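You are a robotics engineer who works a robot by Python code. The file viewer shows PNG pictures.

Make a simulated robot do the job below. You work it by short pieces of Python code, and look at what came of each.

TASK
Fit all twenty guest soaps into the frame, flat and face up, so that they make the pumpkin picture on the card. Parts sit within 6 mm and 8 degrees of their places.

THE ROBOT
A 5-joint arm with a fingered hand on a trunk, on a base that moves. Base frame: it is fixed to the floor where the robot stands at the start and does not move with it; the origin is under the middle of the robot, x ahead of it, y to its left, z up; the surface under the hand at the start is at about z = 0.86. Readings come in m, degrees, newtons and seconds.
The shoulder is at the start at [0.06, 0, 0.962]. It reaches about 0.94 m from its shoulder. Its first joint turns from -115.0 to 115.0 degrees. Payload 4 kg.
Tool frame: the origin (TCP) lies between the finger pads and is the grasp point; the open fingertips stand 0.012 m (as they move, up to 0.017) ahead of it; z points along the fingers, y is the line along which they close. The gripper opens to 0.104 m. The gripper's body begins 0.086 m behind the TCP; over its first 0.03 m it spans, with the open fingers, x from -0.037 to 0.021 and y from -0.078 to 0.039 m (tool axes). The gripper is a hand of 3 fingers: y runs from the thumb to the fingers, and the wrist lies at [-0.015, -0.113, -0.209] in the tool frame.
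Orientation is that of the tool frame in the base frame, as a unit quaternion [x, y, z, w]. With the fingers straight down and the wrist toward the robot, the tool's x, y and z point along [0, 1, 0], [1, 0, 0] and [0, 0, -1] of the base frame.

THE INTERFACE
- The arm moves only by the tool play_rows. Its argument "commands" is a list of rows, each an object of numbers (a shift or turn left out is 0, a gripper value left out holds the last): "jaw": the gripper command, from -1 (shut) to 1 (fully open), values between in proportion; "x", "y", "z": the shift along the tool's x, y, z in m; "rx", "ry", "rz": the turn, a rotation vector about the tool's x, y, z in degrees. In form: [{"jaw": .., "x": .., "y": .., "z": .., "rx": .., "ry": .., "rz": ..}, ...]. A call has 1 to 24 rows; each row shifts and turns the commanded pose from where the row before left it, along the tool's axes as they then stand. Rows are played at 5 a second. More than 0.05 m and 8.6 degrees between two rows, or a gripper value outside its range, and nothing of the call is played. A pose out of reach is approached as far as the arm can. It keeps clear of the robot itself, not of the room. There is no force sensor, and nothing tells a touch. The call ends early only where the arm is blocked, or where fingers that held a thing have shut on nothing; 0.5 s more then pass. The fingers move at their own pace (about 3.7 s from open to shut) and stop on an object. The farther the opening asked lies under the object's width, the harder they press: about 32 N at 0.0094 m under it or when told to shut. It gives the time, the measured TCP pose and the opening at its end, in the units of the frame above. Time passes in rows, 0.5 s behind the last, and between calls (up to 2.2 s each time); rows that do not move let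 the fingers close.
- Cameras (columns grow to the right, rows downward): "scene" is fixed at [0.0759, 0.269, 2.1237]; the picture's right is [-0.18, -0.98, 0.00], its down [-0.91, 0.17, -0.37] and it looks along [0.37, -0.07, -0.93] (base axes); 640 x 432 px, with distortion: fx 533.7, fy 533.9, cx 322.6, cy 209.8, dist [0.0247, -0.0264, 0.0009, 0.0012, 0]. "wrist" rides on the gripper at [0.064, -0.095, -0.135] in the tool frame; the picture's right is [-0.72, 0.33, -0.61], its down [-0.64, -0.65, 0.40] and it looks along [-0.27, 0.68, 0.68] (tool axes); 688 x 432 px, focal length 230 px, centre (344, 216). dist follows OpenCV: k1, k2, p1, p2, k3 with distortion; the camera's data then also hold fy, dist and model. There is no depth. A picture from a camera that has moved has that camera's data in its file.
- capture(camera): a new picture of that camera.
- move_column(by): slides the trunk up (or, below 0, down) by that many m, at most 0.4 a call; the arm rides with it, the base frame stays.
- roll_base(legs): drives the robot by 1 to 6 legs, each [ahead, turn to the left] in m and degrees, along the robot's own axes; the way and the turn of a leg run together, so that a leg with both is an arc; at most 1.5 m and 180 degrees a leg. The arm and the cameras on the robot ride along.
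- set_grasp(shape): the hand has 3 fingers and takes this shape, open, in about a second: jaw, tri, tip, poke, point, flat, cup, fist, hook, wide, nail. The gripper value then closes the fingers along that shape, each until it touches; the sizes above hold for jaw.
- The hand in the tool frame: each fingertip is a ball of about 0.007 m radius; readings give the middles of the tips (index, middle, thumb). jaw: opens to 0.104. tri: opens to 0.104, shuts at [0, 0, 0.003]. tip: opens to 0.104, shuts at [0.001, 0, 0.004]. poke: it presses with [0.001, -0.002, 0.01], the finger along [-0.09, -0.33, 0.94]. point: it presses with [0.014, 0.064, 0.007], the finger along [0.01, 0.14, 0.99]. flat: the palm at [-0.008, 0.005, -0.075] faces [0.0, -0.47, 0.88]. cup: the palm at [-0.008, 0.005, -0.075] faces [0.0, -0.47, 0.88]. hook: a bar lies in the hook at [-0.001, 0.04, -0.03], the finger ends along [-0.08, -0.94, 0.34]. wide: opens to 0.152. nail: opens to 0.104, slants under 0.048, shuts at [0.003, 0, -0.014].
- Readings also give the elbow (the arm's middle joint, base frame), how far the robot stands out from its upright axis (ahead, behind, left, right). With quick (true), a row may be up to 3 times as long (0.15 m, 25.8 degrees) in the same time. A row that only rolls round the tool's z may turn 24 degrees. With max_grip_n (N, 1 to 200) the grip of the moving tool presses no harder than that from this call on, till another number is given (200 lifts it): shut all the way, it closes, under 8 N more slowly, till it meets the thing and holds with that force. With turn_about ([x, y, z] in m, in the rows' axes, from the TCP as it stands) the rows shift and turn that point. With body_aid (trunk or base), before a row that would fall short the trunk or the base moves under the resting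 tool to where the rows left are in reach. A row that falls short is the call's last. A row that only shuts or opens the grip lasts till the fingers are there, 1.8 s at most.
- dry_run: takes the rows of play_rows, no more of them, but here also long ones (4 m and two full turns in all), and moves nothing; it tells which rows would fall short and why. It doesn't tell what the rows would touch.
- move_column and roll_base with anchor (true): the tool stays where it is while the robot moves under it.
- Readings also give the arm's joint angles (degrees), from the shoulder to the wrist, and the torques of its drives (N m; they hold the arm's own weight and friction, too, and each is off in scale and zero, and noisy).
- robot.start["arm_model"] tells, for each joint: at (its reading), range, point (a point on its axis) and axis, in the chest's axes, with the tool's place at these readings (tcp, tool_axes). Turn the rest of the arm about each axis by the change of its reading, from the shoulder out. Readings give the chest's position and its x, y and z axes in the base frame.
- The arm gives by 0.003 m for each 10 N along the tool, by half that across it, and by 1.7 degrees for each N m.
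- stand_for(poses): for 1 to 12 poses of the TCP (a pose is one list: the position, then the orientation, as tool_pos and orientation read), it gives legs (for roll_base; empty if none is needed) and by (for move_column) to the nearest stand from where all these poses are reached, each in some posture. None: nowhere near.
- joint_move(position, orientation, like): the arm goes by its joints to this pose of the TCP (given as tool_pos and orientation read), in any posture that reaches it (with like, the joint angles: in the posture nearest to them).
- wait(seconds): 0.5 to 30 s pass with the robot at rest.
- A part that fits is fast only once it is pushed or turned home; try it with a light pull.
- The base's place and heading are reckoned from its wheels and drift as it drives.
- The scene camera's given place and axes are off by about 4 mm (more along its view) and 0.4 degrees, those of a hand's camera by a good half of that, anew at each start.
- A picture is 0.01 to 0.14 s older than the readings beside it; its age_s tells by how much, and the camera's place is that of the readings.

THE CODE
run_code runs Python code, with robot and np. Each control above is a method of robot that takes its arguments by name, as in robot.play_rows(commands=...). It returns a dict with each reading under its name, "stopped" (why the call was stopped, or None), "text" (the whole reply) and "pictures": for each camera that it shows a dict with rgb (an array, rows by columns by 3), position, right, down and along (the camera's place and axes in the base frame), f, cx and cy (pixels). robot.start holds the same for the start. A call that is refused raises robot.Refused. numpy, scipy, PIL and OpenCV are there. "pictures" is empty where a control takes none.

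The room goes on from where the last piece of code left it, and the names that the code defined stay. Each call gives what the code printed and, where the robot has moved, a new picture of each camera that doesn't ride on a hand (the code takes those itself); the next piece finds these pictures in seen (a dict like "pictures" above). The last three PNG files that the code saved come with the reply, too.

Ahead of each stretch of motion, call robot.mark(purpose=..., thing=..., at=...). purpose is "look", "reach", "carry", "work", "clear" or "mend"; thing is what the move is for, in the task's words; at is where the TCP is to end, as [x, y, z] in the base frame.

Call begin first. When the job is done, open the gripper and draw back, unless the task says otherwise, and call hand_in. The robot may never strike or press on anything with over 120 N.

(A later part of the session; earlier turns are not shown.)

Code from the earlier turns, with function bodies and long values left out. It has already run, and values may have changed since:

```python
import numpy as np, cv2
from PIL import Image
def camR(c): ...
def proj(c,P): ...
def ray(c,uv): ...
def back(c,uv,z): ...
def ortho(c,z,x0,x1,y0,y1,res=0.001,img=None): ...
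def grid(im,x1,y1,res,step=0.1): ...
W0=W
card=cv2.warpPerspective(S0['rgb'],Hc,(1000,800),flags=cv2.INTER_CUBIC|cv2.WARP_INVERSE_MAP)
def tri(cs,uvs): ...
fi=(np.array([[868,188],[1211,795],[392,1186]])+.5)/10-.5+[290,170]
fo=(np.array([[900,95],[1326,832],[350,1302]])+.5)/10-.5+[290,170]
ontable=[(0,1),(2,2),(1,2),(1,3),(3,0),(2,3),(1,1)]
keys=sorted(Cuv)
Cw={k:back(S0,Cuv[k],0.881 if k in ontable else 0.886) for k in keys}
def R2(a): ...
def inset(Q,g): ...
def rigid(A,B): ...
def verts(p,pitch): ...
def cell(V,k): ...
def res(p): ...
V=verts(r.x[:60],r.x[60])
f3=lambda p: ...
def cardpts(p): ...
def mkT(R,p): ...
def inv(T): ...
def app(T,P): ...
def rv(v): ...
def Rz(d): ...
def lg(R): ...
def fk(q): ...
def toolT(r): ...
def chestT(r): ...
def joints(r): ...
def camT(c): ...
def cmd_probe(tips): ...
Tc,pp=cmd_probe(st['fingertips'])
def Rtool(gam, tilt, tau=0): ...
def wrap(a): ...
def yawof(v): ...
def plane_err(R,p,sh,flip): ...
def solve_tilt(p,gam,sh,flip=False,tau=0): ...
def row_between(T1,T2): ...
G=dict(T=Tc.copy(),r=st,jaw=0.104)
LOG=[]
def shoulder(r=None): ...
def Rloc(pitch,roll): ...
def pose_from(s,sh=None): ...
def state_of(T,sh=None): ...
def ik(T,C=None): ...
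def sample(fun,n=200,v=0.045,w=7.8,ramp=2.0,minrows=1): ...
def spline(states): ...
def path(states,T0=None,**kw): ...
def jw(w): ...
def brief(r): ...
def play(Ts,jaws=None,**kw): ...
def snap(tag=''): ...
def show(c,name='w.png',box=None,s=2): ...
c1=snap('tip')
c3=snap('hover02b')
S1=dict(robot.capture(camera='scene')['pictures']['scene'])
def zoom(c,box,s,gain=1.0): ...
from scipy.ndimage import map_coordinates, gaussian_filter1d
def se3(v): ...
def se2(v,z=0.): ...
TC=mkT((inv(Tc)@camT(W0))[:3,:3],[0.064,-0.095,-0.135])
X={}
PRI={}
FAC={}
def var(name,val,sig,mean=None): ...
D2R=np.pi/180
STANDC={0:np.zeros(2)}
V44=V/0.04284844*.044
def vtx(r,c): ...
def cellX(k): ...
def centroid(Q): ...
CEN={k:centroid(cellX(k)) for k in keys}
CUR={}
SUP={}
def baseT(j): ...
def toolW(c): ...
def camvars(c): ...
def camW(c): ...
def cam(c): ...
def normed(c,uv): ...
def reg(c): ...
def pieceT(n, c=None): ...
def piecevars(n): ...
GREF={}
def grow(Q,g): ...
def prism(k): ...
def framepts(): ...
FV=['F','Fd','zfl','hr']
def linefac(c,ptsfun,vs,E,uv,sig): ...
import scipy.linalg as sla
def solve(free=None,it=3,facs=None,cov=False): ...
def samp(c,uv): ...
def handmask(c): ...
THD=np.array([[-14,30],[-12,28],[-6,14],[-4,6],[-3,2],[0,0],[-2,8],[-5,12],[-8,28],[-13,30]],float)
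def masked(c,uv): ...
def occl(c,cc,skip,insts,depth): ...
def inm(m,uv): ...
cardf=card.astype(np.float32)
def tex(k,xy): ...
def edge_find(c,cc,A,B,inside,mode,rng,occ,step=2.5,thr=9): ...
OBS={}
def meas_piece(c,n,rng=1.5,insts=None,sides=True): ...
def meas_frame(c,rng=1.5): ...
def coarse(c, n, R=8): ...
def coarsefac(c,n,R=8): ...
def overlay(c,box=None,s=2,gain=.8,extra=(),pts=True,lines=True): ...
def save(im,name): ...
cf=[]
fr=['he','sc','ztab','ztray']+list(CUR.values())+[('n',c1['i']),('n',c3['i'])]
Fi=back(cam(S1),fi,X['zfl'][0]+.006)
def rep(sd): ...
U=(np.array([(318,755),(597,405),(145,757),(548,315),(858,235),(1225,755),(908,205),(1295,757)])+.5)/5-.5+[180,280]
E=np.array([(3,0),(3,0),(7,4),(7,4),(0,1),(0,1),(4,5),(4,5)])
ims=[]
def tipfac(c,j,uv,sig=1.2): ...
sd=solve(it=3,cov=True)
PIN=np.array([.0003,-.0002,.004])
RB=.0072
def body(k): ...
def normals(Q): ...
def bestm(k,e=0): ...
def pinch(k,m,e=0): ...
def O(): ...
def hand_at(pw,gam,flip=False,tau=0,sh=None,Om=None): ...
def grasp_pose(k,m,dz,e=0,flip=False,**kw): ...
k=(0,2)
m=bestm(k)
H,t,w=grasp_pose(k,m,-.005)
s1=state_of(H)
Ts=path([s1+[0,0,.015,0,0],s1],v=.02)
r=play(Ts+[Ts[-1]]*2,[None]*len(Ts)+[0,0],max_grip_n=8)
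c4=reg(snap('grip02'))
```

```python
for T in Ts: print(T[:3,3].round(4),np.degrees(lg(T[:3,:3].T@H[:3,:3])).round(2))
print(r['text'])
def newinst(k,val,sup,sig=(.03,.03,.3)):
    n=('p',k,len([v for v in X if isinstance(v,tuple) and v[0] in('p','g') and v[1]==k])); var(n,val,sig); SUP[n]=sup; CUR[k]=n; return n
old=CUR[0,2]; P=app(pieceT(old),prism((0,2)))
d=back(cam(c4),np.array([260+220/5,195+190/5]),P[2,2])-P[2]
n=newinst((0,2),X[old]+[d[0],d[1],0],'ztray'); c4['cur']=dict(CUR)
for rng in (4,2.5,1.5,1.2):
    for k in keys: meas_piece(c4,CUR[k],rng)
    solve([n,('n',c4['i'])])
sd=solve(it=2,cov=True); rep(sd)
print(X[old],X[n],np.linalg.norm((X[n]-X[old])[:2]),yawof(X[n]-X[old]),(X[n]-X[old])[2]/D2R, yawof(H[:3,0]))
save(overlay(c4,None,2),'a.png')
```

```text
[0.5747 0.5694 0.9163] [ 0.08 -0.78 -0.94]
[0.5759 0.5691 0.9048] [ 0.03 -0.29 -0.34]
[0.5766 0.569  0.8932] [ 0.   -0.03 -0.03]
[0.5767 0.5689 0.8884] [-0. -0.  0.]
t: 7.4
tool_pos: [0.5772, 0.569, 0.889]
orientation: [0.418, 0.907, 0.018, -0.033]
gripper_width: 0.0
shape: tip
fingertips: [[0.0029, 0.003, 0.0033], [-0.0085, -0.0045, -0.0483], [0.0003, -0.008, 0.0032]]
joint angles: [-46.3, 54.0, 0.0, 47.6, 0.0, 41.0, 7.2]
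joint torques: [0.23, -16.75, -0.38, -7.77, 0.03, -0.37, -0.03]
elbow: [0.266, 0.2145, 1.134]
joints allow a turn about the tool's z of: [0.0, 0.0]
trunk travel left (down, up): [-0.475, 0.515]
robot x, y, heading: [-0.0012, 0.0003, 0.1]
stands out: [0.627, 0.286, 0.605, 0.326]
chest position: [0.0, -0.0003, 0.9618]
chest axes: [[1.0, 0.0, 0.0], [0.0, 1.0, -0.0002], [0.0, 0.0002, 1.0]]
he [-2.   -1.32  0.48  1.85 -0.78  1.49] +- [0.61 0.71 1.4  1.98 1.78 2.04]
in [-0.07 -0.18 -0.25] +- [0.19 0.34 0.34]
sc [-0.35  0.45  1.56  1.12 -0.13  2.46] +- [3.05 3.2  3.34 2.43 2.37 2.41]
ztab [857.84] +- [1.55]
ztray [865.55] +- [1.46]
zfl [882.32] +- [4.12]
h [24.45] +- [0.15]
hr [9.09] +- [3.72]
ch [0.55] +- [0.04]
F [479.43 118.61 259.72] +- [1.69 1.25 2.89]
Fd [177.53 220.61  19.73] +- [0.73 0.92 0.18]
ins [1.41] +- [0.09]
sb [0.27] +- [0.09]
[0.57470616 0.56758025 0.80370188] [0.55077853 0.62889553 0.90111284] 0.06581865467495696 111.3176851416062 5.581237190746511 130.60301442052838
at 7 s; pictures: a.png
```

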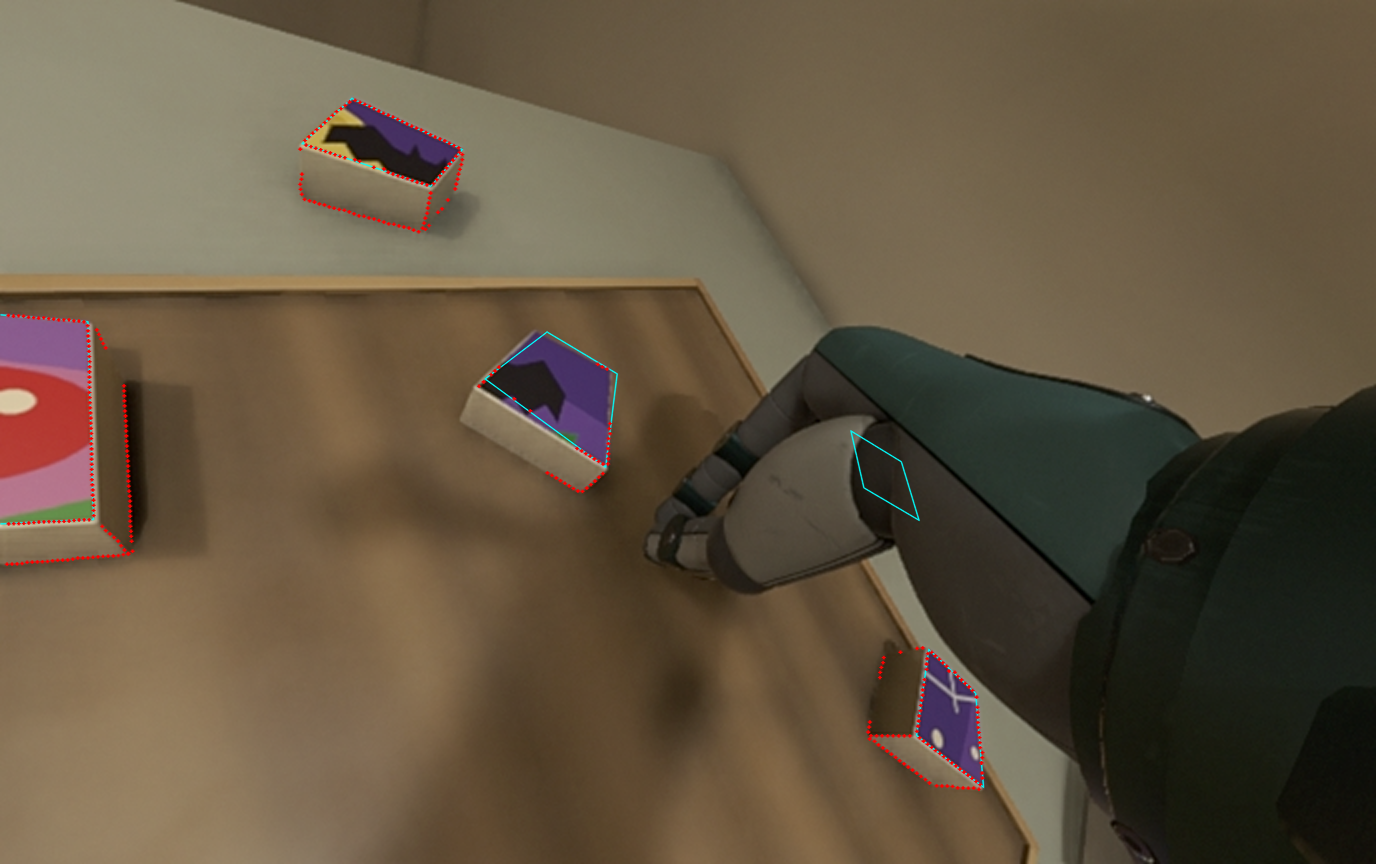

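```python
def cornerfit(c,n,uv,idx=(0,1,2,3)):
    uv=np.array(uv,float); idx=list(idx)
    f=([n],lambda:(proj(cam(c),app(pieceT(n,c),prism(n[1])[idx]))-uv).ravel(),False); solve([n],6,[f]); return f[1]()
print(cornerfit(c4,n,(np.array([(539,331),(611,370),(606,466),(478,385)])+.5)/2-.5))
for rng in (2,1.5,1.2):
    meas_piece(c4,n,rng); solve([n])
sd=solve(it=2,cov=True); rep(sd)
print(X[old],X[n],np.linalg.norm((X[n]-X[old])[:2]),yawof(X[n]-X[old]),(X[n]-X[old])[2]/D2R, yawof(H[:3,0]))
c5=snap('x')
save(np.hstack([zoom(c5,(220,150,330,260),6),overlay(c4,(220,150,330,260),6)]),'a.png')
k=(0,2); H,t,w=grasp_pose(k,bestm(k),-.008); print(t,ik(H)); H,t,w=grasp_pose(k,bestm(k),.02); print(t,ik(H))
```

```text
[-0.60349039  0.3206676  -0.19907281  0.20140985 -0.11328469  0.11751473  0.69377458 -0.46970783]
he [-2.01 -1.35  0.48  1.68 -0.73  1.36] +- [0.61 0.71 1.4  1.97 1.78 2.03]
in [-0.08 -0.18 -0.25] +- [0.19 0.34 0.34]
sc [-0.38  0.51  1.51  1.21 -0.09  2.37] +- [3.04 3.2  3.34 2.43 2.37 2.41]
ztab [857.82] +- [1.54]
ztray [865.63] +- [1.46]
zfl [882.27] +- [4.12]
h [24.39] +- [0.14]
hr [9.08] +- [3.72]
ch [0.55] +- [0.04]
F [479.51 118.58 259.78] +- [1.68 1.24 2.89]
Fd [177.55 220.64  19.73] +- [0.73 0.92 0.18]
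ins [1.4] +- [0.09]
sb [0.27] +- [0.09]
[0.57475206 0.56759365 0.80358569] [0.54848333 0.62858568 0.98924342] 0.06640838547542315 113.30111905069423 10.6374041492809 130.60301442052838
-0.15058047777012895 (array([-51.07034735,  70.32213395,  16.93371098,  55.74356462,  -0.23717109]), np.float64(8.669462884563944e-06), True)
-0.15058047777012895 (array([-51.06765647,  70.50250178,  12.332284  ,  59.41137563,  -0.19401636]), np.float64(0.0034953836426076415), True)
at 7 s; pictures: a.png
```

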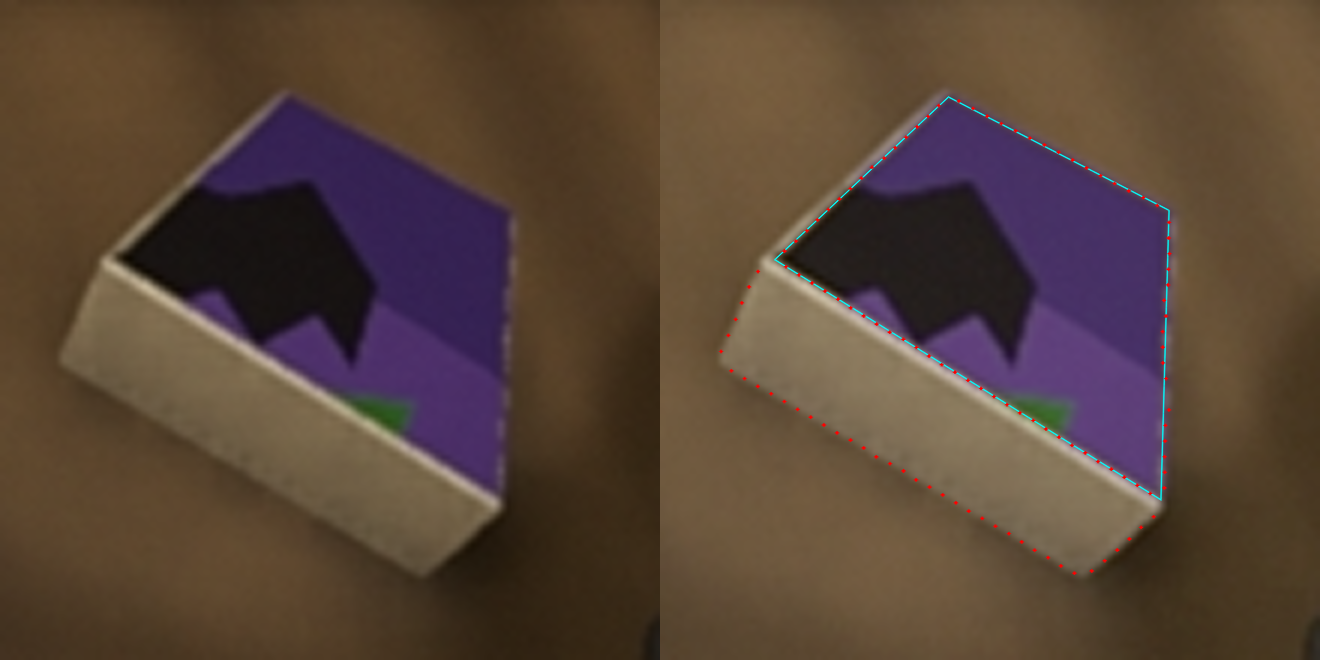

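```python
k=(0,2); m=bestm(k); H,t,w=grasp_pose(k,m,-.007)
robot.mark(purpose='mend',thing='guest soap with the bat wing',at=H[:3,3].tolist())
r=robot.move_column(by=0.07); G['r']=r; print(r['text'])
G['T']=cmd_probe(r['fingertips'])[0]; print(G['T'][:3,3])
H,t,w=grasp_pose(k,m,-.007); s1=state_of(H)
Ts=path([s1+[0,0,.06,0,0],s1+[0,0,.026,0,0]],v=.012); print(len(Ts))
r=play(Ts,0.060)
def look(tag,rngs=(2.5,1.5,1.2),frame=True,free=()):
    c=reg(snap(tag)); c['cur']=dict(CUR); refit(c,rngs,frame,free); return c
def refit(c,rngs=(2.5,1.5,1.2),frame=True,free=()):
    for i,rng in enumerate(rngs):
        seen_=[n for n in c['cur'].values() if meas_piece(c,n,rng)]
        if frame: meas_frame(c,rng)
        solve([('n',c['i']),('b',c['stand'])]+list(free)+(seen_ if i else []),2)
    print('img',c['i'],'noise mm/mrad',(X['n',c['i']]*1e3).round(1),'tool-cmd mm',(((O()@toolW(c))[:3,3]-c['Tc'][:3,3])*1e3).round(1))
    print('   ',' '.join('%s:%d/%.2f'%(n if n=='F' else '%d%d'%n[1],len(FAC[c['i'],n][1]()),np.median(np.abs(FAC[c['i'],n][1]()))) for n in list(c['cur'].values())+['F'] if (c['i'],n) in FAC))
c=look('hover02c')
save(overlay(c,(230,180,410,345),4),'a.png')
```

```text
t: 8.8
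tool_pos: [0.5773, 0.5697, 0.9592]
orientation: [0.418, 0.908, 0.017, -0.035]
gripper_width: 0.0
shape: tip
fingertips: [[0.0029, 0.003, 0.0033], [-0.0086, -0.0037, -0.0528], [0.0003, -0.008, 0.0032]]
joint angles: [-46.3, 54.1, 0.0, 47.3, 0.0, 41.1, 7.2]
joint torques: [0.06, -17.04, -0.26, -8.03, 0.06, -0.3, -0.03]
elbow: [0.2659, 0.2116, 1.1981]
trunk travel left (down, up): [-0.545, 0.445]
robot x, y, heading: [-0.0012, 0.0003, 0.1]
stands out: [0.627, 0.286, 0.606, 0.326]
chest position: [0.0003, 0.0002, 1.0314]
chest axes: [[1.0, 0.0, -0.0001], [0.0, 1.0, -0.0004], [0.0001, 0.0004, 1.0]]
[0.57728529 0.56813576 0.95974707]
10
t 11.1 pos [0.5505, 0.6303, 0.9133] w 0.0598 q [-51.   68.4  27.4  47.4  -0.2] err mm [0.7 0.6 0.3] deg [ 0.29 -0.07 -0.05] 
img 7 noise mm/mrad [ 0.4  0.3  0.8 -1.  -0.5  0.7] tool-cmd mm [ 0.8  1.2 -0.3]
    01:66/0.19 02:71/0.18 03:17/0.23 12:63/0.22 20:157/0.43 22:52/0.36
at 11 s; pictures: scene, a.png
```

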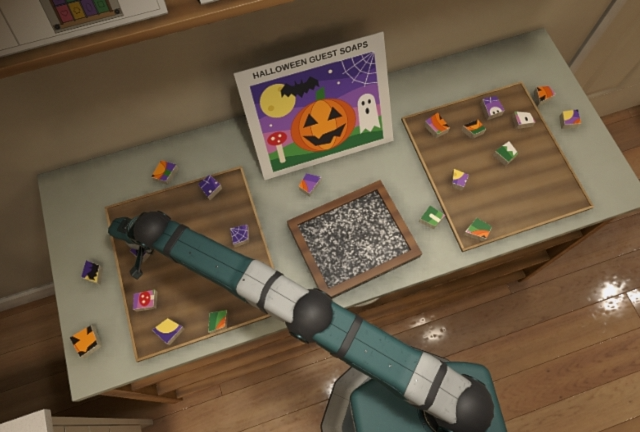

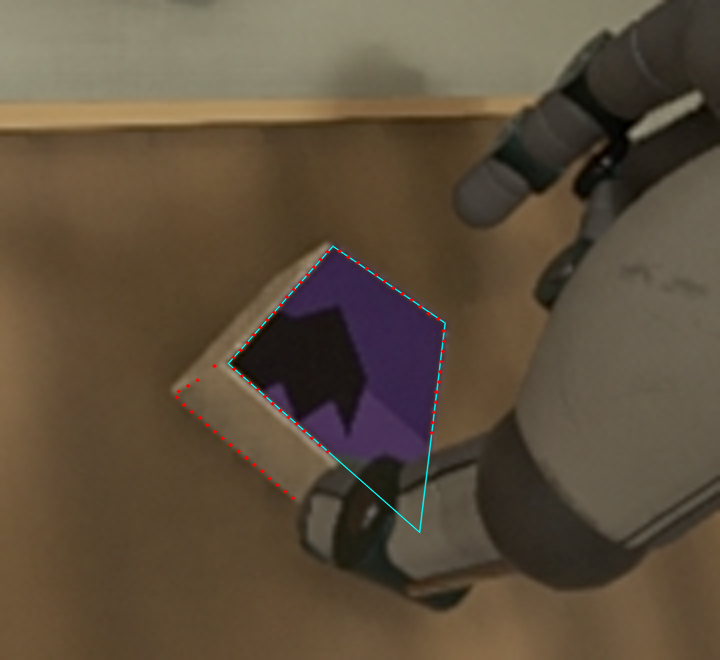

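```python
k=(0,2); H,t,w=grasp_pose(k,m,-.007); s1=state_of(H)
Ts=path([s1],v=.012); print(len(Ts))
r=play(Ts,[None]*(len(Ts)-2)+[w+.009]*2,max_grip_n=4); print(r['fingertips'])
c=look('down02')
def tipsimg(c,box=(250,200,400,340),s=5,**kw):
    im=overlay(c,box,s,**kw); cc=cam(c)
    for j in (0,2):
        P=app(toolW(c),c['r']['fingertips'][j]); uv=proj(cc,P); cv2.circle(im,tuple(np.int32((uv-box[:2]+.5)*s-.5)),int(.007/((P-cc['position'])@cc['along'])*230*s),(0,255,0),1)
    return im
save(tipsimg(c),'a.png')
```

```text
5
t 12.6 pos [0.5497, 0.6301, 0.8873] w 0.0477 q [-51.   68.4  31.6  43.1  -0.3] err mm [-0.1  0.4  0.3] deg [ 0.14 -0.1   0.01] 
[[-0.0011, 0.0308, 0.0045], [-0.0089, -0.0041, -0.048], [0.0006, -0.0319, 0.0029]]
img 8 noise mm/mrad [-1.  -0.2  0.  -2.3 -1.   1.7] tool-cmd mm [1.2 0.  0.2]
    01:74/0.17 02:78/0.25 03:15/0.25 12:39/0.34 20:142/0.31 22:27/0.23
at 13 s; pictures: scene, a.png
```

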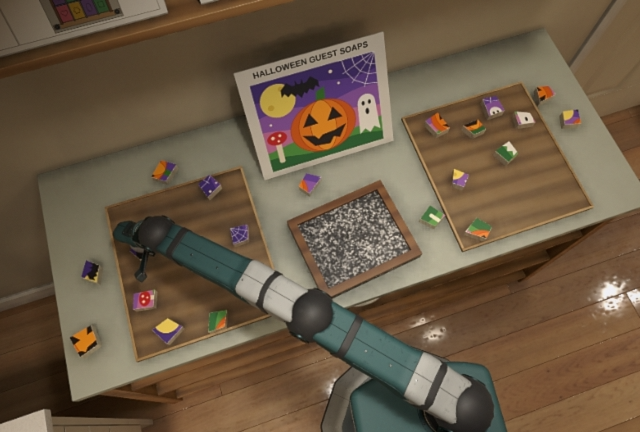

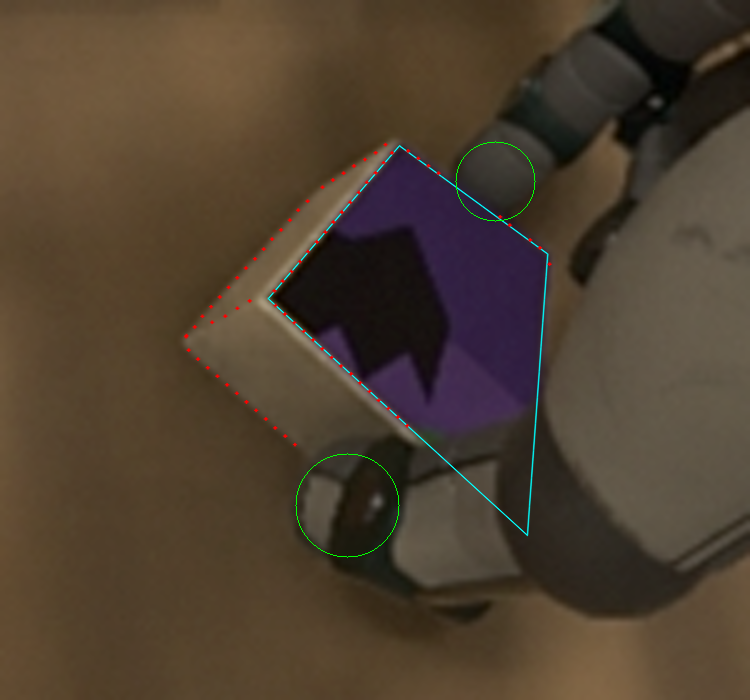

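```python
r=play([G['T']],w-.005,max_grip_n=4); print(r['fingertips'],w)
c=reg(snap('grip')); c['cur']=dict(CUR)
save(tipsimg(c),'a.png')
```

```text
t 13.7 pos [0.5497, 0.6301, 0.8872] w 0.0388 q [-51.   68.4  31.6  43.1  -0.3] err mm [-0.1  0.4  0.2] deg [ 0.14 -0.1   0.01] 
[[-0.0002, 0.0253, 0.0034], [-0.0091, -0.0042, -0.0519], [-0.0008, -0.0265, 0.0034]] 0.03996120087587035
at 14 s; pictures: scene, a.png
```

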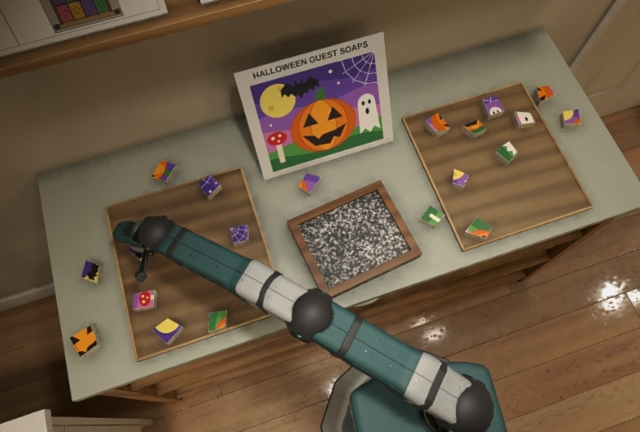

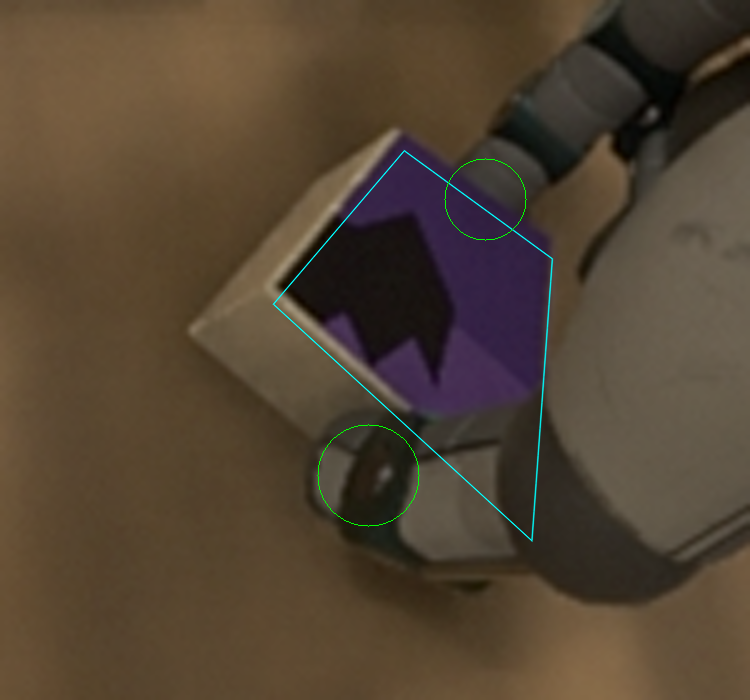

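```python
def ninst(k): return len([v for v in X if isinstance(v,tuple) and v[0] in('p','g') and v[1]==k])
def newheld(k,Gm,sig=(.003,.003,.003,.1,.1,.1)):
    n=('g',k,ninst(k)); GREF[n]=Gm.copy(); var(n,np.zeros(6),sig); CUR[k]=n; return n
def heldT(n): return GREF[n]@se3(X[n])
def ingrip(n):
    Gm=heldT(n); f=app(inv(Gm),PIN); up=Gm[:3,2]
    print('pinch in soap frame mm',(f*1e3).round(1),'yaw of closing line %.1f'%yawof(Gm[:3,:3].T@[0,1,0]),'side tilt %.1f tau %.1f'%(np.degrees(np.arctan2(up[0],-up[2])),np.degrees(np.arcsin(-up[1]))))
def fitheld(c,n,R=8):
    z=coarsefac(c,n,R)
    if z: solve([n],2,[z[0]]); print('coarse',z[1],round(z[2],2))
    else: print('coarse FAILED')
    for rng in (3,2,1.5,1.2):
        meas_piece(c,n,rng); sd=solve([n],3,cov=True)
    f=FAC[c['i'],n][1](); print('held: n',len(f),'med %.2f'%np.median(np.abs(f)),'inl %.2f'%np.mean(np.abs(f)<1.2),'sd',(sd[n]*[1e3,1e3,1e3,57,57,57]).round(2)); ingrip(n)
k=(0,2); old=CUR[k]; del c['cur'][k]; refit(c)
n=newheld(k,inv(toolW(c))@pieceT(old),(.004,.004,.0003,.01,.01,.1)); c['cur'][k]=n; fitheld(c,n)
def slot(k):
    # even gaps all round
    L,Wd,_=X['Fd']; p=X['pitch'][0]; g=2*(X['ins'][0]-X['ch'][0]); r,c=k
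    gx=(L-4*(p-g))/5; gy=(Wd-5*(p-g))/6
    return CEN[k]+np.array([(1.5-r)*(gx-g),(2-c)*(gy-g)])
def frameT(): return se2(X['F'],X['zfl'][0]+X['h'][0])
def target(k,dz=0,adj=(0,0,0)): return frameT()@se2(np.r_[slot(k),0]+adj,dz)
def place_pose(k,Tt,flip=False,Gm=None,**kw):
    Gm=heldT(CUR[k]) if Gm is None else Gm; Hd=Tt@inv(Gm); y=Hd[:3,1]
    tau=kw.pop('tau',0)
    H,t=hand_at(app(Hd,PIN),yawof(y),flip,tau,**kw); Pz=(H@Gm)[:3,2]
    return H,t,np.degrees(np.arccos(min(1,Pz[2])))
H,t,lean=place_pose(k,target(k,.035)); print(t,lean)
robot.mark(purpose='carry',thing='guest soap with the bat wing',at=(H[:3,3]-[0,0,.035]).tolist())
s0=state_of(G['T']); s1=state_of(H)
def atz(s,z): s=np.array(s); s[2]=z; return s
Ts=path([atz(s0,.93),atz(s0,.975),atz(s1,.975),s1],v=.04,ramp=4); print(len(Ts))
r=play(Ts); print(r['fingertips'])
c=reg(snap('over02')); n=newheld(k,heldT(n)); c['cur']=dict(CUR); fitheld(c,n)
save(overlay(c,None,2),'a.png')
```

```text
img 9 noise mm/mrad [-1.  -0.1 -0.  -2.7 -1.   1.4] tool-cmd mm [1.2 0.1 0.1]
    01:75/0.14 03:15/0.33 12:42/0.31 20:144/0.36 22:28/0.21
coarse [ 2.  -1.5] 0.16
held: n 82 med 0.13 inl 0.99 sd [0.19 0.12 0.27 0.31 0.29 0.3 ]
pinch in soap frame mm [-0.6 -1.4 -7. ] yaw of closing line -7.1 side tilt -0.4 tau 0.2
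3.860481355278667 4.253240616137021
19
t 18.0 pos [0.5434, 0.1309, 0.9394] w 0.0388 q [-12.9  10.4 122.   10.4   6.5] err mm [-0.6  0.6  0.7] deg [-0.1   0.03  0.01] 
[[-0.0002, 0.0253, 0.0034], [-0.0089, -0.003, -0.0548], [-0.0008, -0.0265, 0.0034]]
coarse [3.5 4. ] 0.28
held: n 43 med 0.10 inl 0.98 sd [0.58 0.44 0.87 0.72 0.47 0.69]
pinch in soap frame mm [ 1.   2.  -8.3] yaw of closing line -6.8 side tilt 0.2 tau 0.6
at 18 s; pictures: scene, a.png
```

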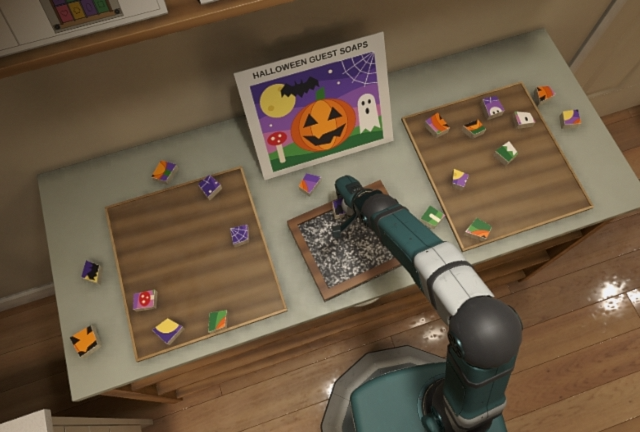

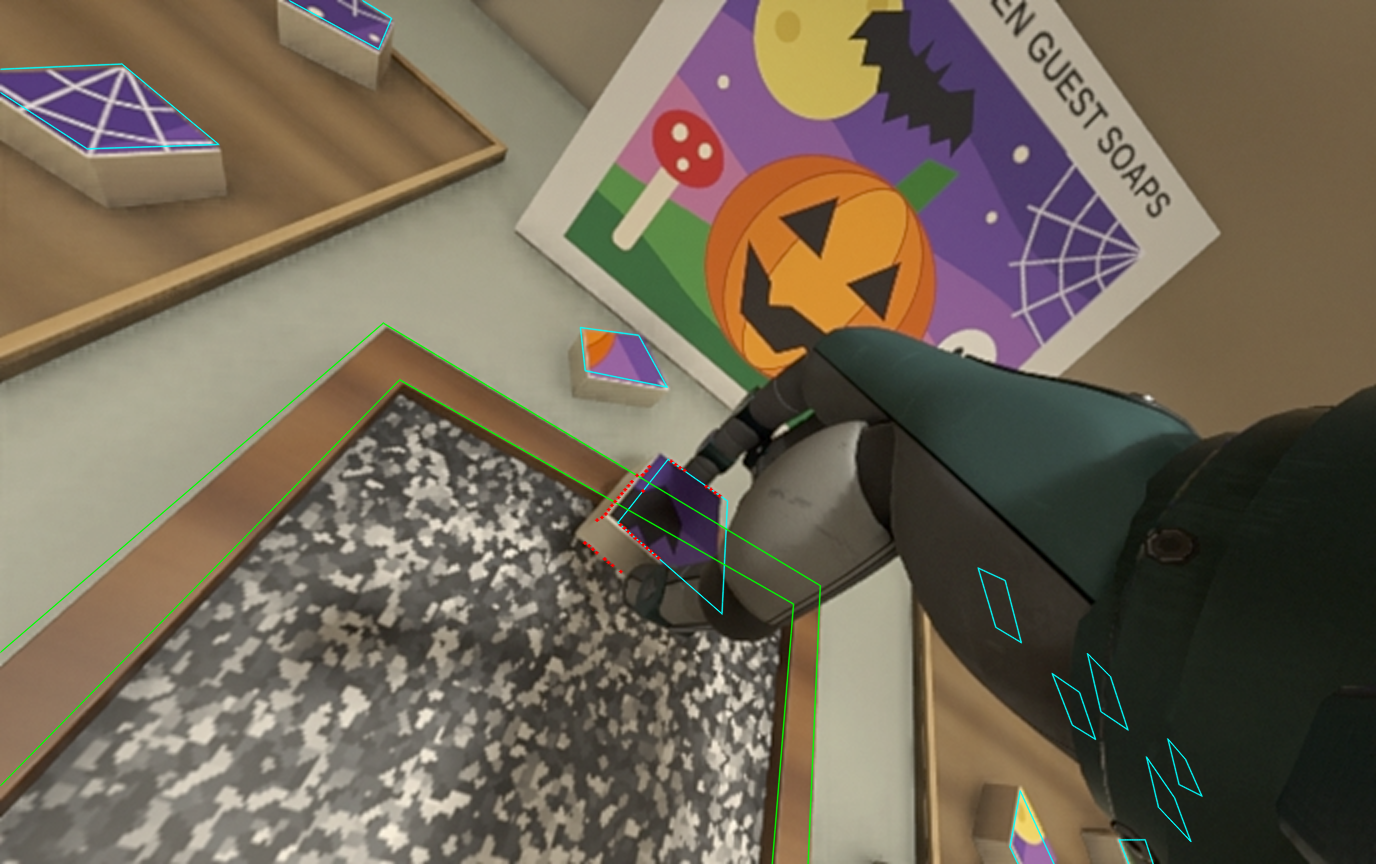

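```python
def coarse(c,n,R=8):
    cc=cam(c); k=n[1]; Q=grow(X['sh',k].reshape(4,2),-.0006); a=np.linspace(0,1,18); A,B=[x.ravel()[:,None] for x in np.meshgrid(a,a)]
    xy=(Q[0]*(1-A)+Q[1]*A)*(1-B)+(Q[3]*(1-A)+Q[2]*A)*B; t=tex(k,xy); P=app(pieceT(n,c),np.c_[xy,np.zeros(len(xy))])
    if ((P-cc['position'])@cc['along']).min()<.03: return None
    uv=proj(cc,P); d=np.arange(-R,R+.1,.5 if R<13 else 1); D=np.stack(np.meshgrid(d,d),-1).reshape(-1,2); U=uv[None]+D[:,None]
    ok=~masked(c,U)
    if ok[len(D)//2].mean()<.4: return None
    o=np.log(samp(c,U)+8)-np.log(t+8); gain=np.clip((o.mean(2)*ok).sum(1)/(ok.sum(1)+1e-9),-.8,.35)
    o=o-gain[:,None,None]; lum=o.mean(2,keepdims=True); o=o-.5*lum
    e=(np.minimum(np.linalg.norm(o,axis=2),.7)*ok).sum(1)/(ok.sum(1)+1e-9)+(ok.mean(1)<.3)
    i=e.argmin(); return D[i],e[i],uv[ok[i]].mean(0),xy[ok[i]].mean(0)
def score(c,n):
    if (c['i'],n) not in FAC: return 0
    return np.exp(-FAC[c['i'],n][1]()**2/2).sum()
def fitone(c,n,R=8,starts=(),verbose=True):
    x0=X[n].copy(); S_=[x0]+[x0+np.array(s) for s in starts]; z=coarsefac(c,n,R)
    if z:
        solve([n],2,[z[0]]); S_.append(X[n].copy())
        for a in (-.1,.1): x=S_[-1 if a<0 else -2].copy(); x[-1]+=a; S_.append(x)
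    best=None
    for x in S_:
        X[n]=x.copy()
        for rng in (3,2,1.5,1.2):
            if meas_piece(c,n,rng): solve([n],2,[FAC[c['i'],n]])
        s=score(c,n)
        if best is None or s>best[0]+1: best=(s,X[n].copy())
    X[n]=best[1]; meas_piece(c,n,1.2); sd=solve([n],2,cov=True)
    if (c['i'],n) not in FAC: print(n,'not seen'); return
    f=FAC[c['i'],n][1]()
    if verbose: print(n,'n',len(f),'med %.2f'%np.median(np.abs(f)),'score %.0f'%best[0],'moved',((X[n]-x0)*([1e3,1e3,1e3,57,57,57] if n[0]=='g' else [1e3,1e3,57])).round(1))
    if n[0]=='g' and verbose: ingrip(n)
X[n][:]=0; fitone(c,n)
refit(c,(4,3,2.5),free=['F','zfl','Fd'])
def imgs(): return [c for c in LOG if 'cur' in c]
def glob(rng=1.3,cs=None,it=2):
    for c in (imgs() if cs is None else cs):
        for n in c['cur'].values(): meas_piece(c,n,rng)
        meas_frame(c,rng)
    return solve(it=it,cov=True)
glob(2); sd=glob(); rep(sd); ingrip(n)
save(overlay(c,(0,0,480,432),3),'a.png')
```

```text
('g', (0, 2), 3) n 71 med 0.18 score 68 moved [-0.4  0.   0.1 -0.4  0.  -0.6]
pinch in soap frame mm [-0.1 -1.4 -7.1] yaw of closing line -6.5 side tilt 0.0 tau 0.2
img 10 noise mm/mrad [1.3 0.3 0.1 1.2 2.  2.6] tool-cmd mm [-0.1  1.3  0.8]
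    02:78/0.21 03:58/0.38 04:151/0.51 10:51/0.33 13:79/0.71 F:169/0.19
he [-2.39 -1.3   0.38  1.76  0.08  1.03] +- [0.53 0.53 0.73 1.43 1.29 1.28]
in [-0.04 -0.21 -0.41] +- [0.18 0.3  0.29]
sc [-2.28  0.76 -1.96  1.97  1.99  0.26] +- [2.73 2.86 2.13 2.14 2.07 1.48]
ztab [857.51] +- [0.73]
ztray [865.52] +- [0.69]
zfl [881.22] +- [3.77]
h [24.17] +- [0.09]
hr [8.92] +- [3.72]
ch [0.61] +- [0.03]
F [480.28 117.29 259.48] +- [0.91 0.79 1.67]
Fd [177.95 221.87  19.72] +- [0.47 0.64 0.07]
ins [1.36] +- [0.07]
sb [0.24] +- [0.08]
pinch in soap frame mm [ 0.1 -1.2 -6.9] yaw of closing line -6.3 side tilt 0.1 tau 0.1
at 18 s; pictures: a.png
```

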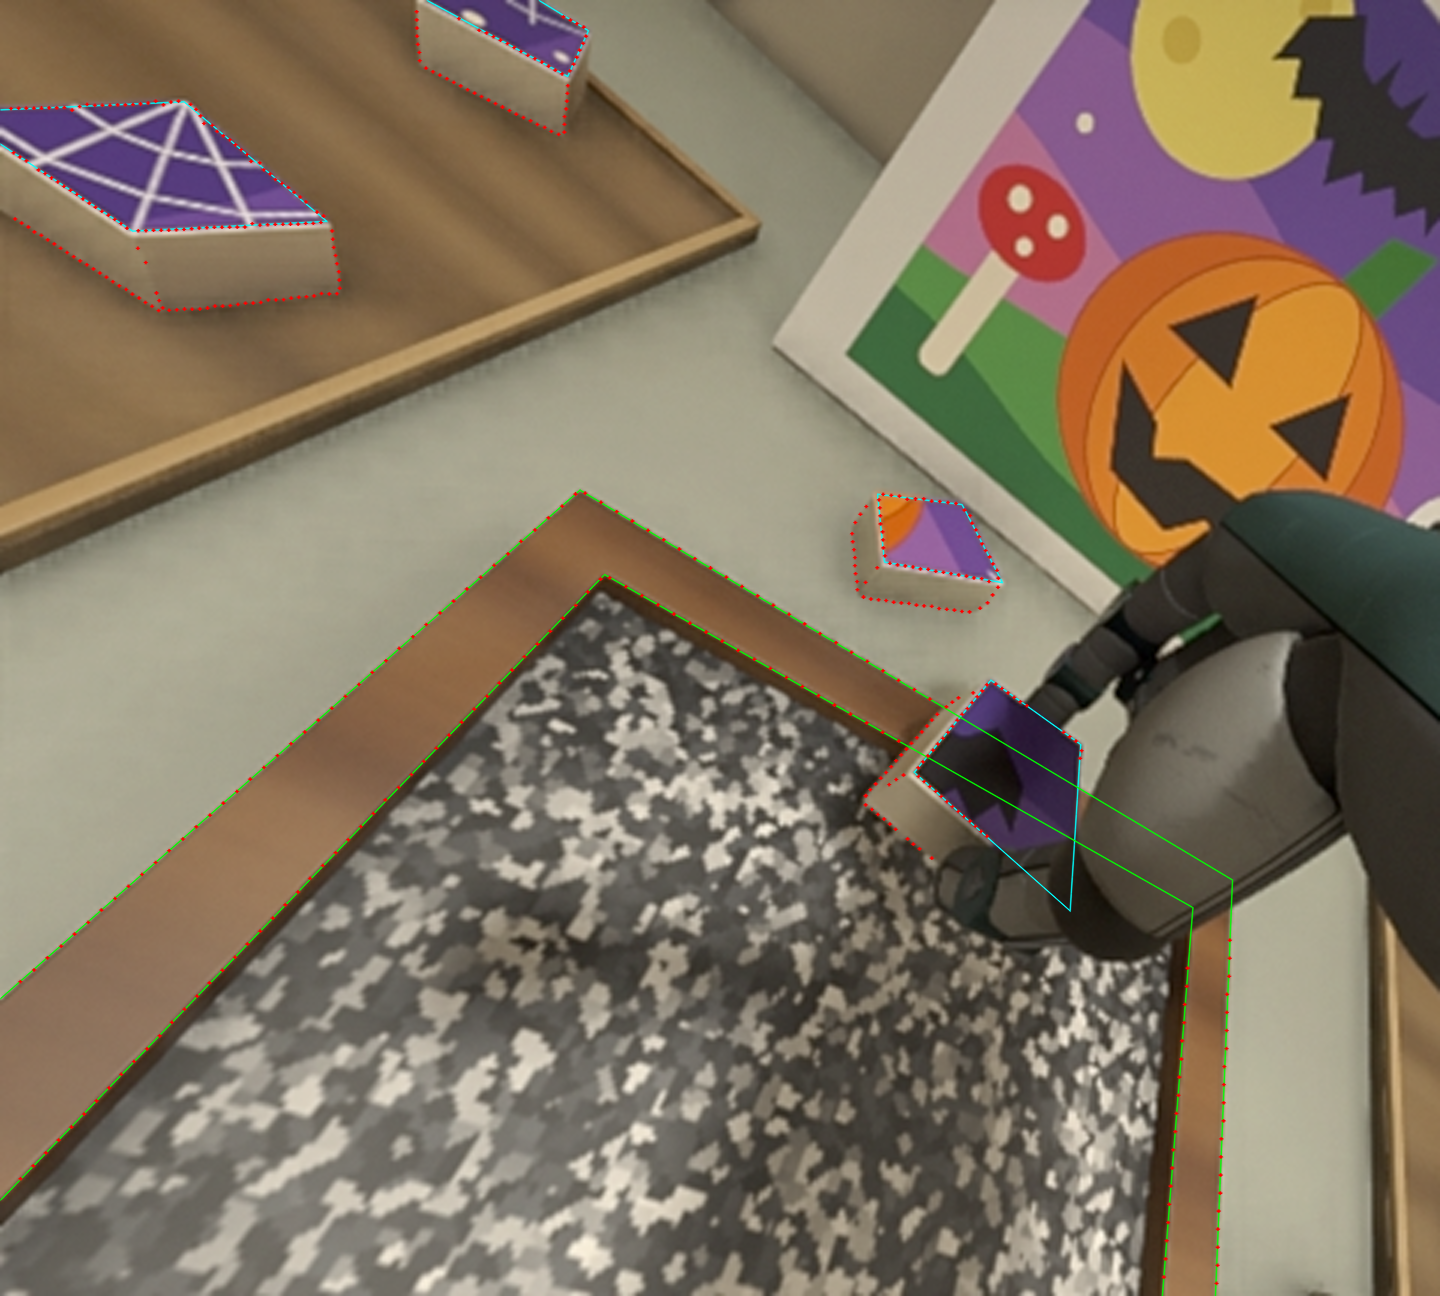

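```python
def fortho(c,z,res=.0005,mar=0.):
    L,Wd,_=X['Fd']; xs=np.arange(.09+mar,-.09-mar,-res); ys=np.arange(.112+mar,-.112-mar,-res); A,B=np.meshgrid(xs,ys,indexing='ij')
    P=app(se2(X['F'],z),np.stack([A,B,0*A],-1)); cc=cam(c); uv=proj(cc,P); uv[((P-cc['position'])@cc['along'])<.01]=-100
    uv=np.clip(uv,-100,2000).astype(np.float32)
    im=cv2.remap(c['rgb'],uv[...,0],uv[...,1],cv2.INTER_CUBIC)
    return im,uv,(np.abs(A)<L/2-.007)&(np.abs(B)<Wd/2-.007)
def floorview(c,z):
    im,uv,ok=fortho(c,z); occ=cv2.dilate(occl(c,cam(c),None,c['cur'].values(),lambda Q:True)|handmask(c),np.ones((7,7),np.uint8))
    g=np.log(im.astype(np.float32).mean(2)+10); g=cv2.GaussianBlur(g,(0,0),1.2)-cv2.GaussianBlur(g,(0,0),10)
    return g,uv,ok&~inm(occ,uv)
for z in np.arange(.876,.8895,.001):
    a,_,m1=floorview(c,z); b,_,m2=floorview(c1,z); s_,_,m3=floorview(S1,z); print('%.3f %.2f %.2f'%(z,np.corrcoef(a[m1&m2],b[m1&m2])[0,1],np.corrcoef(a[m1&m3],s_[m1&m3])[0,1]))
def speckle(c,ref,R=8,thr=.8):
    a,ua,ma=floorview(ref,X['zfl'][0]); b,ub,mb=floorview(c,X['zfl'][0]); A=[];B=[];h=16
    for i in range(h+R+2,a.shape[0]-h-R-2,20):
        for j in range(h+R+2,a.shape[1]-h-R-2,20):
            if not(ma[i-h:i+h+1,j-h:j+h+1].all() and mb[i-h:i+h+1,j-h:j+h+1].all()): continue
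            M=cv2.matchTemplate(b[i-h-R:i+h+R+1,j-h-R:j+h+R+1],a[i-h:i+h+1,j-h:j+h+1],cv2.TM_CCOEFF_NORMED); y,x=np.unravel_index(M.argmax(),M.shape)
            if M[y,x]<thr or min(x,y)==0 or max(x,y)==2*R: continue
            dy=.5*(M[y-1,x]-M[y+1,x])/(M[y-1,x]-2*M[y,x]+M[y+1,x]); dx=.5*(M[y,x-1]-M[y,x+1])/(M[y,x-1]-2*M[y,x]+M[y,x+1])
            A.append(ua[i,j]); B.append([map_coordinates(ub[...,q],[[i+y-R+dy],[j+x-R+dx]],order=1)[0] for q in (0,1)])
    FAC.pop((c['i'],'sp',ref['i']),None)
    if len(A)<3: return 0
    A=np.array(A,float);B=np.array(B,float)
    FAC[c['i'],'sp',ref['i']]=(list(dict.fromkeys(camvars(c)+camvars(ref)+['zfl'])),lambda:((proj(cam(c),back(cam(ref),A,X['zfl'][0]))-B)/.3).ravel(),True); return len(A)
REF=c
zs=np.arange(.876,.8895,.001); sc_=[]
for z in zs:
    a,_,m1=floorview(c,z); b,_,m2=floorview(c1,z); sc_.append(np.corrcoef(a[m1&m2],b[m1&m2])[0,1])
z=zs[np.argmax(sc_)]; X['hr']+=X['zfl']-z; X['zfl'][0]=z; PRI['zfl'][0][0]=z
print(speckle(c1,REF),speckle(S1,REF,thr=.65)); sd=glob(); rep(sd); print(np.median(np.abs(FAC[1,'sp',REF['i']][1]())))
print(place_pose(k,target(k))[1:], slot(k)-CEN[k])
```

```text
0.876 0.65 0.76
0.877 0.80 0.79
0.878 0.90 0.81
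0.879 0.94 0.82
0.880 0.89 0.81
0.881 0.77 0.78
0.882 0.61 0.75
0.883 0.44 0.70
0.884 0.28 0.65
0.885 0.16 0.59
0.886 0.07 0.53
0.887 0.02 0.47
0.888 -0.02 0.41
0.889 -0.04 0.36
43 151
he [-2.5  -1.34  0.27  1.57  0.09  0.81] +- [0.52 0.52 0.73 1.41 1.26 1.27]
in [-0.04 -0.3  -0.36] +- [0.17 0.28 0.26]
sc [-1.77  0.74 -1.55  2.06  1.5  -0.18] +- [2.66 2.7  2.07 2.06 2.03 1.41]
ztab [857.58] +- [0.73]
ztray [865.66] +- [0.69]
zfl [879.23] +- [0.73]
h [24.16] +- [0.09]
hr [11.02] +- [0.21]
ch [0.62] +- [0.03]
F [480.37 117.42 259.36] +- [0.89 0.78 1.61]
Fd [177.71 221.75  19.72] +- [0.43 0.53 0.07]
ins [1.36] +- [0.07]
sb [0.21] +- [0.08]
0.09257237628996033
(3.2561622941324173, np.float64(3.1029776632198125)) [0.00008498 0.        ]
at 18 s; pictures: none, as the robot has not moved
```

```python
def corrected(H,c):
    E=inv(c['Tc'])@O()@toolW(c); return H@inv(E)
def offs(k,c=None,n=None):
    D=inv(target(k))@pieceT(n or CUR[k],c)
    return 'off %s: up %.1f left %.1f z %.1f mm yaw %.1f lean(up,left) %.1f %.1f'%(k,*(D[:3,3]*1e3),yawof(D[:3,0]),D[0,2]/D2R,D[1,2]/D2R)
print(offs(k,c))
H,t,lean=place_pose(k,target(k,.014)); H=corrected(H,c)
r=play(path([state_of(H)],v=.015))
c=reg(snap('low02')); c['cur']=dict(CUR); speckle(c,REF); refit(c); print(offs(k,c)); ingrip(CUR[k])
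```

```text
off (0, 2): up -1.2 left 1.2 z 39.5 mm yaw -0.9 lean(up,left) -0.7 -3.8
t 19.3 pos [0.5465, 0.1285, 0.9139] w 0.0388 q [-12.8  13.6 122.5   7.    5. ] err mm [ 1.  -0.5  0.6] deg [ 0.17 -0.17 -0.15] 
img 11 noise mm/mrad [0.3 0.3 0.  1.4 1.3 1.7] tool-cmd mm [1.2 0.2 0.6]
    02:74/0.13 03:17/0.26 04:120/0.39 10:36/0.37 13:79/0.34 F:172/0.19
off (0, 2): up 1.0 left -0.9 z 13.4 mm yaw 0.2 lean(up,left) -0.2 -3.0
pinch in soap frame mm [ 0.1 -1.3 -6.9] yaw of closing line -6.3 side tilt 0.1 tau 0.2
at 19 s; pictures: scene
```

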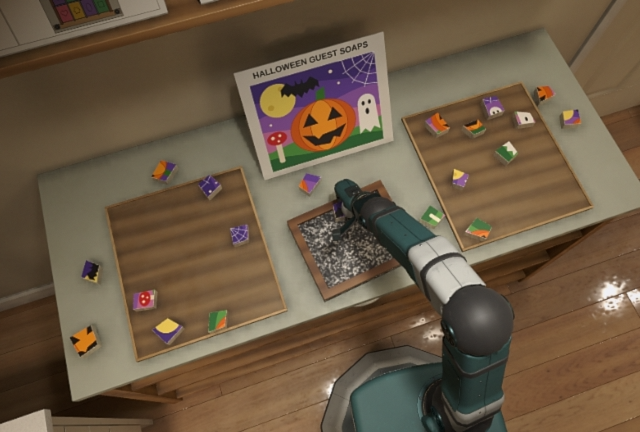

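```python
BOT=np.array([0,0,-.021])
def place_pose(k,Tt,flip=False,Gm=None,tau=0,dyaw=0,**kw):
    Gm=heldT(CUR[k]) if Gm is None else Gm; Hd=Tt@inv(Gm); y=Hd[:3,1]; p=app(Hd,PIN); Om=kw.get('Om'); Om=O() if Om is None else Om
    for _ in range(2):
        H,t=hand_at(p,yawof(y)+dyaw,flip,tau,**kw); p=p+app(Tt,BOT)-app(inv(Om)@H@Gm,BOT)
    return H,t,np.degrees(np.arccos(min(1,(H@Gm)[2,2])))
def offs(k,c=None,n=None):
    D=inv(target(k))@pieceT(n or CUR[k],c); b=app(D,BOT)-BOT
    return 'off %s: up %.1f left %.1f z %.1f mm yaw %.1f lean(up,left) %.1f %.1f'%(k,*(b*1e3),yawof(D[:3,0]),D[0,2]/D2R,D[1,2]/D2R)
print(offs(k,c))
H,t,lean=place_pose(k,target(k,.002)); H=corrected(H,c)
r=play(path([state_of(H)+[0,0,.008,0,0],state_of(H)],v=.01))
c=reg(snap('low02')); c['cur']=dict(CUR); speckle(c,REF); refit(c); print(offs(k,c)); ingrip(CUR[k])
save(tipsimg(c,pts=False),'a.png')
```

```text
off (0, 2): up 1.1 left 0.2 z 13.5 mm yaw 0.2 lean(up,left) -0.2 -3.0
t 20.4 pos [0.5443, 0.1288, 0.9039] w 0.0393 q [-12.8  14.4 123.8   4.1   5.3] err mm [-0.1  0.3  2.1] deg [-0.31 -0.12 -0.11] 
img 12 noise mm/mrad [ 0.7 -0.  -0.1 -0.9  1.6  0.6] tool-cmd mm [0.7 1.  2.6]
    02:70/0.14 03:11/0.27 04:103/0.44 10:21/0.28 13:79/0.25 F:179/0.18
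off (0, 2): up -0.2 left 1.0 z 4.3 mm yaw 0.1 lean(up,left) -1.2 -3.1
pinch in soap frame mm [ 0.2 -1.3 -7.1] yaw of closing line -6.4 side tilt 0.2 tau 0.3
at 20 s; pictures: scene, a.png
```

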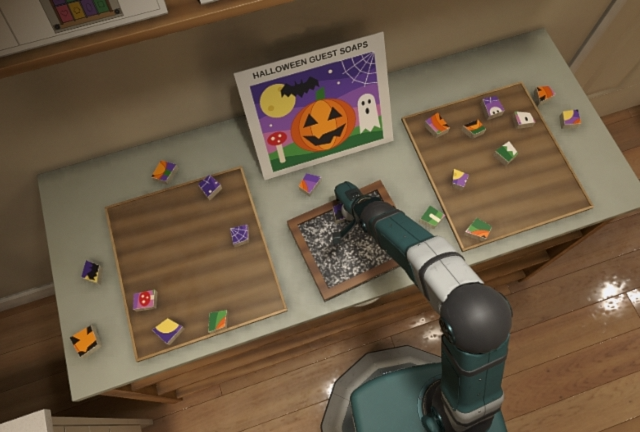

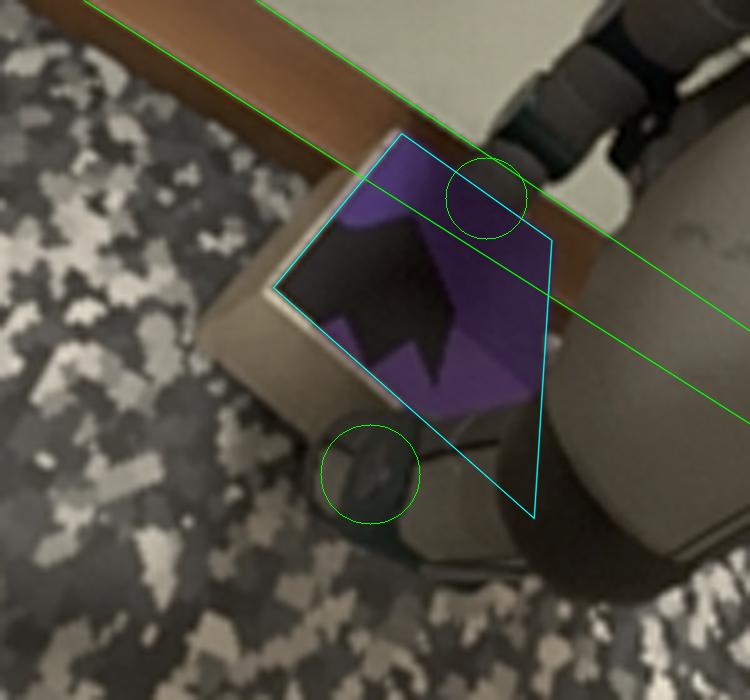

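```python
print(LOG[11]['r']['joint torques'],LOG[12]['r']['joint torques'],LOG[12]['r']['fingertips'])
s0=state_of(G['T'])
robot.mark(purpose='clear',thing='guest soap with the bat wing',at=(s0[:3]+[0,0,.03]).tolist())
Tu=pose_from(s0+[0,0,.002,0,0])
Ts=[Tu,Tu,Tu]+path([s0+[0,0,.03,0,0]],T0=Tu,v=.02)
r=play(Ts,.049)
n=newinst(k,[*target(k)[:2,3],X['F'][2]],'zfl')
c=reg(snap('after02')); c['cur']=dict(CUR); speckle(c,REF); refit(c); fitone(c,n); sd=glob(cs=LOG[-3:]); print(offs(k)); rep(sd)
save(tipsimg(c),'a.png')
```

```text
[0.57, -9.63, -0.24, -6.17, 0.06, -0.46, -0.05] [1.38, -6.77, -0.33, -3.97, 0.06, 0.25, -0.12] [[-0.0002, 0.0253, 0.0034], [-0.0089, -0.003, -0.0548], [-0.0008, -0.0265, 0.0034]]
t 22.3 pos [0.545, 0.1274, 0.9322] w 0.0485 q [-12.7  11.2 122.4   9.2   5.2] err mm [ 0.6 -1.1  0.4] deg [-0.07 -0.02 -0.11] 
img 13 noise mm/mrad [ 0.9 -0.2  0.3  1.2  0.6  1.2] tool-cmd mm [ 0.2 -0.1  0.4]
    02:44/0.83 03:43/0.24 04:146/0.38 10:47/0.26 13:76/0.35 F:178/0.19
('p', (0, 2), 4) n 44 med 0.28 score 35 moved [-0.7 -0.1 -1.3]
off (0, 2): up -1.5 left -1.4 z 0.0 mm yaw -0.7 lean(up,left) 0.0 0.0
he [-2.45 -1.47 -0.03  1.48 -0.27  1.34] +- [0.5  0.5  0.7  1.14 1.1  1.01]
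in [ 0.01 -0.31 -0.49] +- [0.17 0.25 0.25]
sc [-0.91 -0.28 -2.18  1.27  1.09 -0.33] +- [2.48 2.59 1.65 1.96 1.88 1.14]
ztab [857.73] +- [0.71]
ztray [865.7] +- [0.68]
zfl [879.47] +- [0.69]
h [24.13] +- [0.07]
hr [10.96] +- [0.17]
ch [0.6] +- [0.03]
F [480.19 117.11 259.48] +- [0.73 0.63 1.27]
Fd [177.76 221.78  19.68] +- [0.38 0.43 0.04]
ins [1.33] +- [0.06]
sb [0.17] +- [0.08]
at 22 s; pictures: scene, a.png
```

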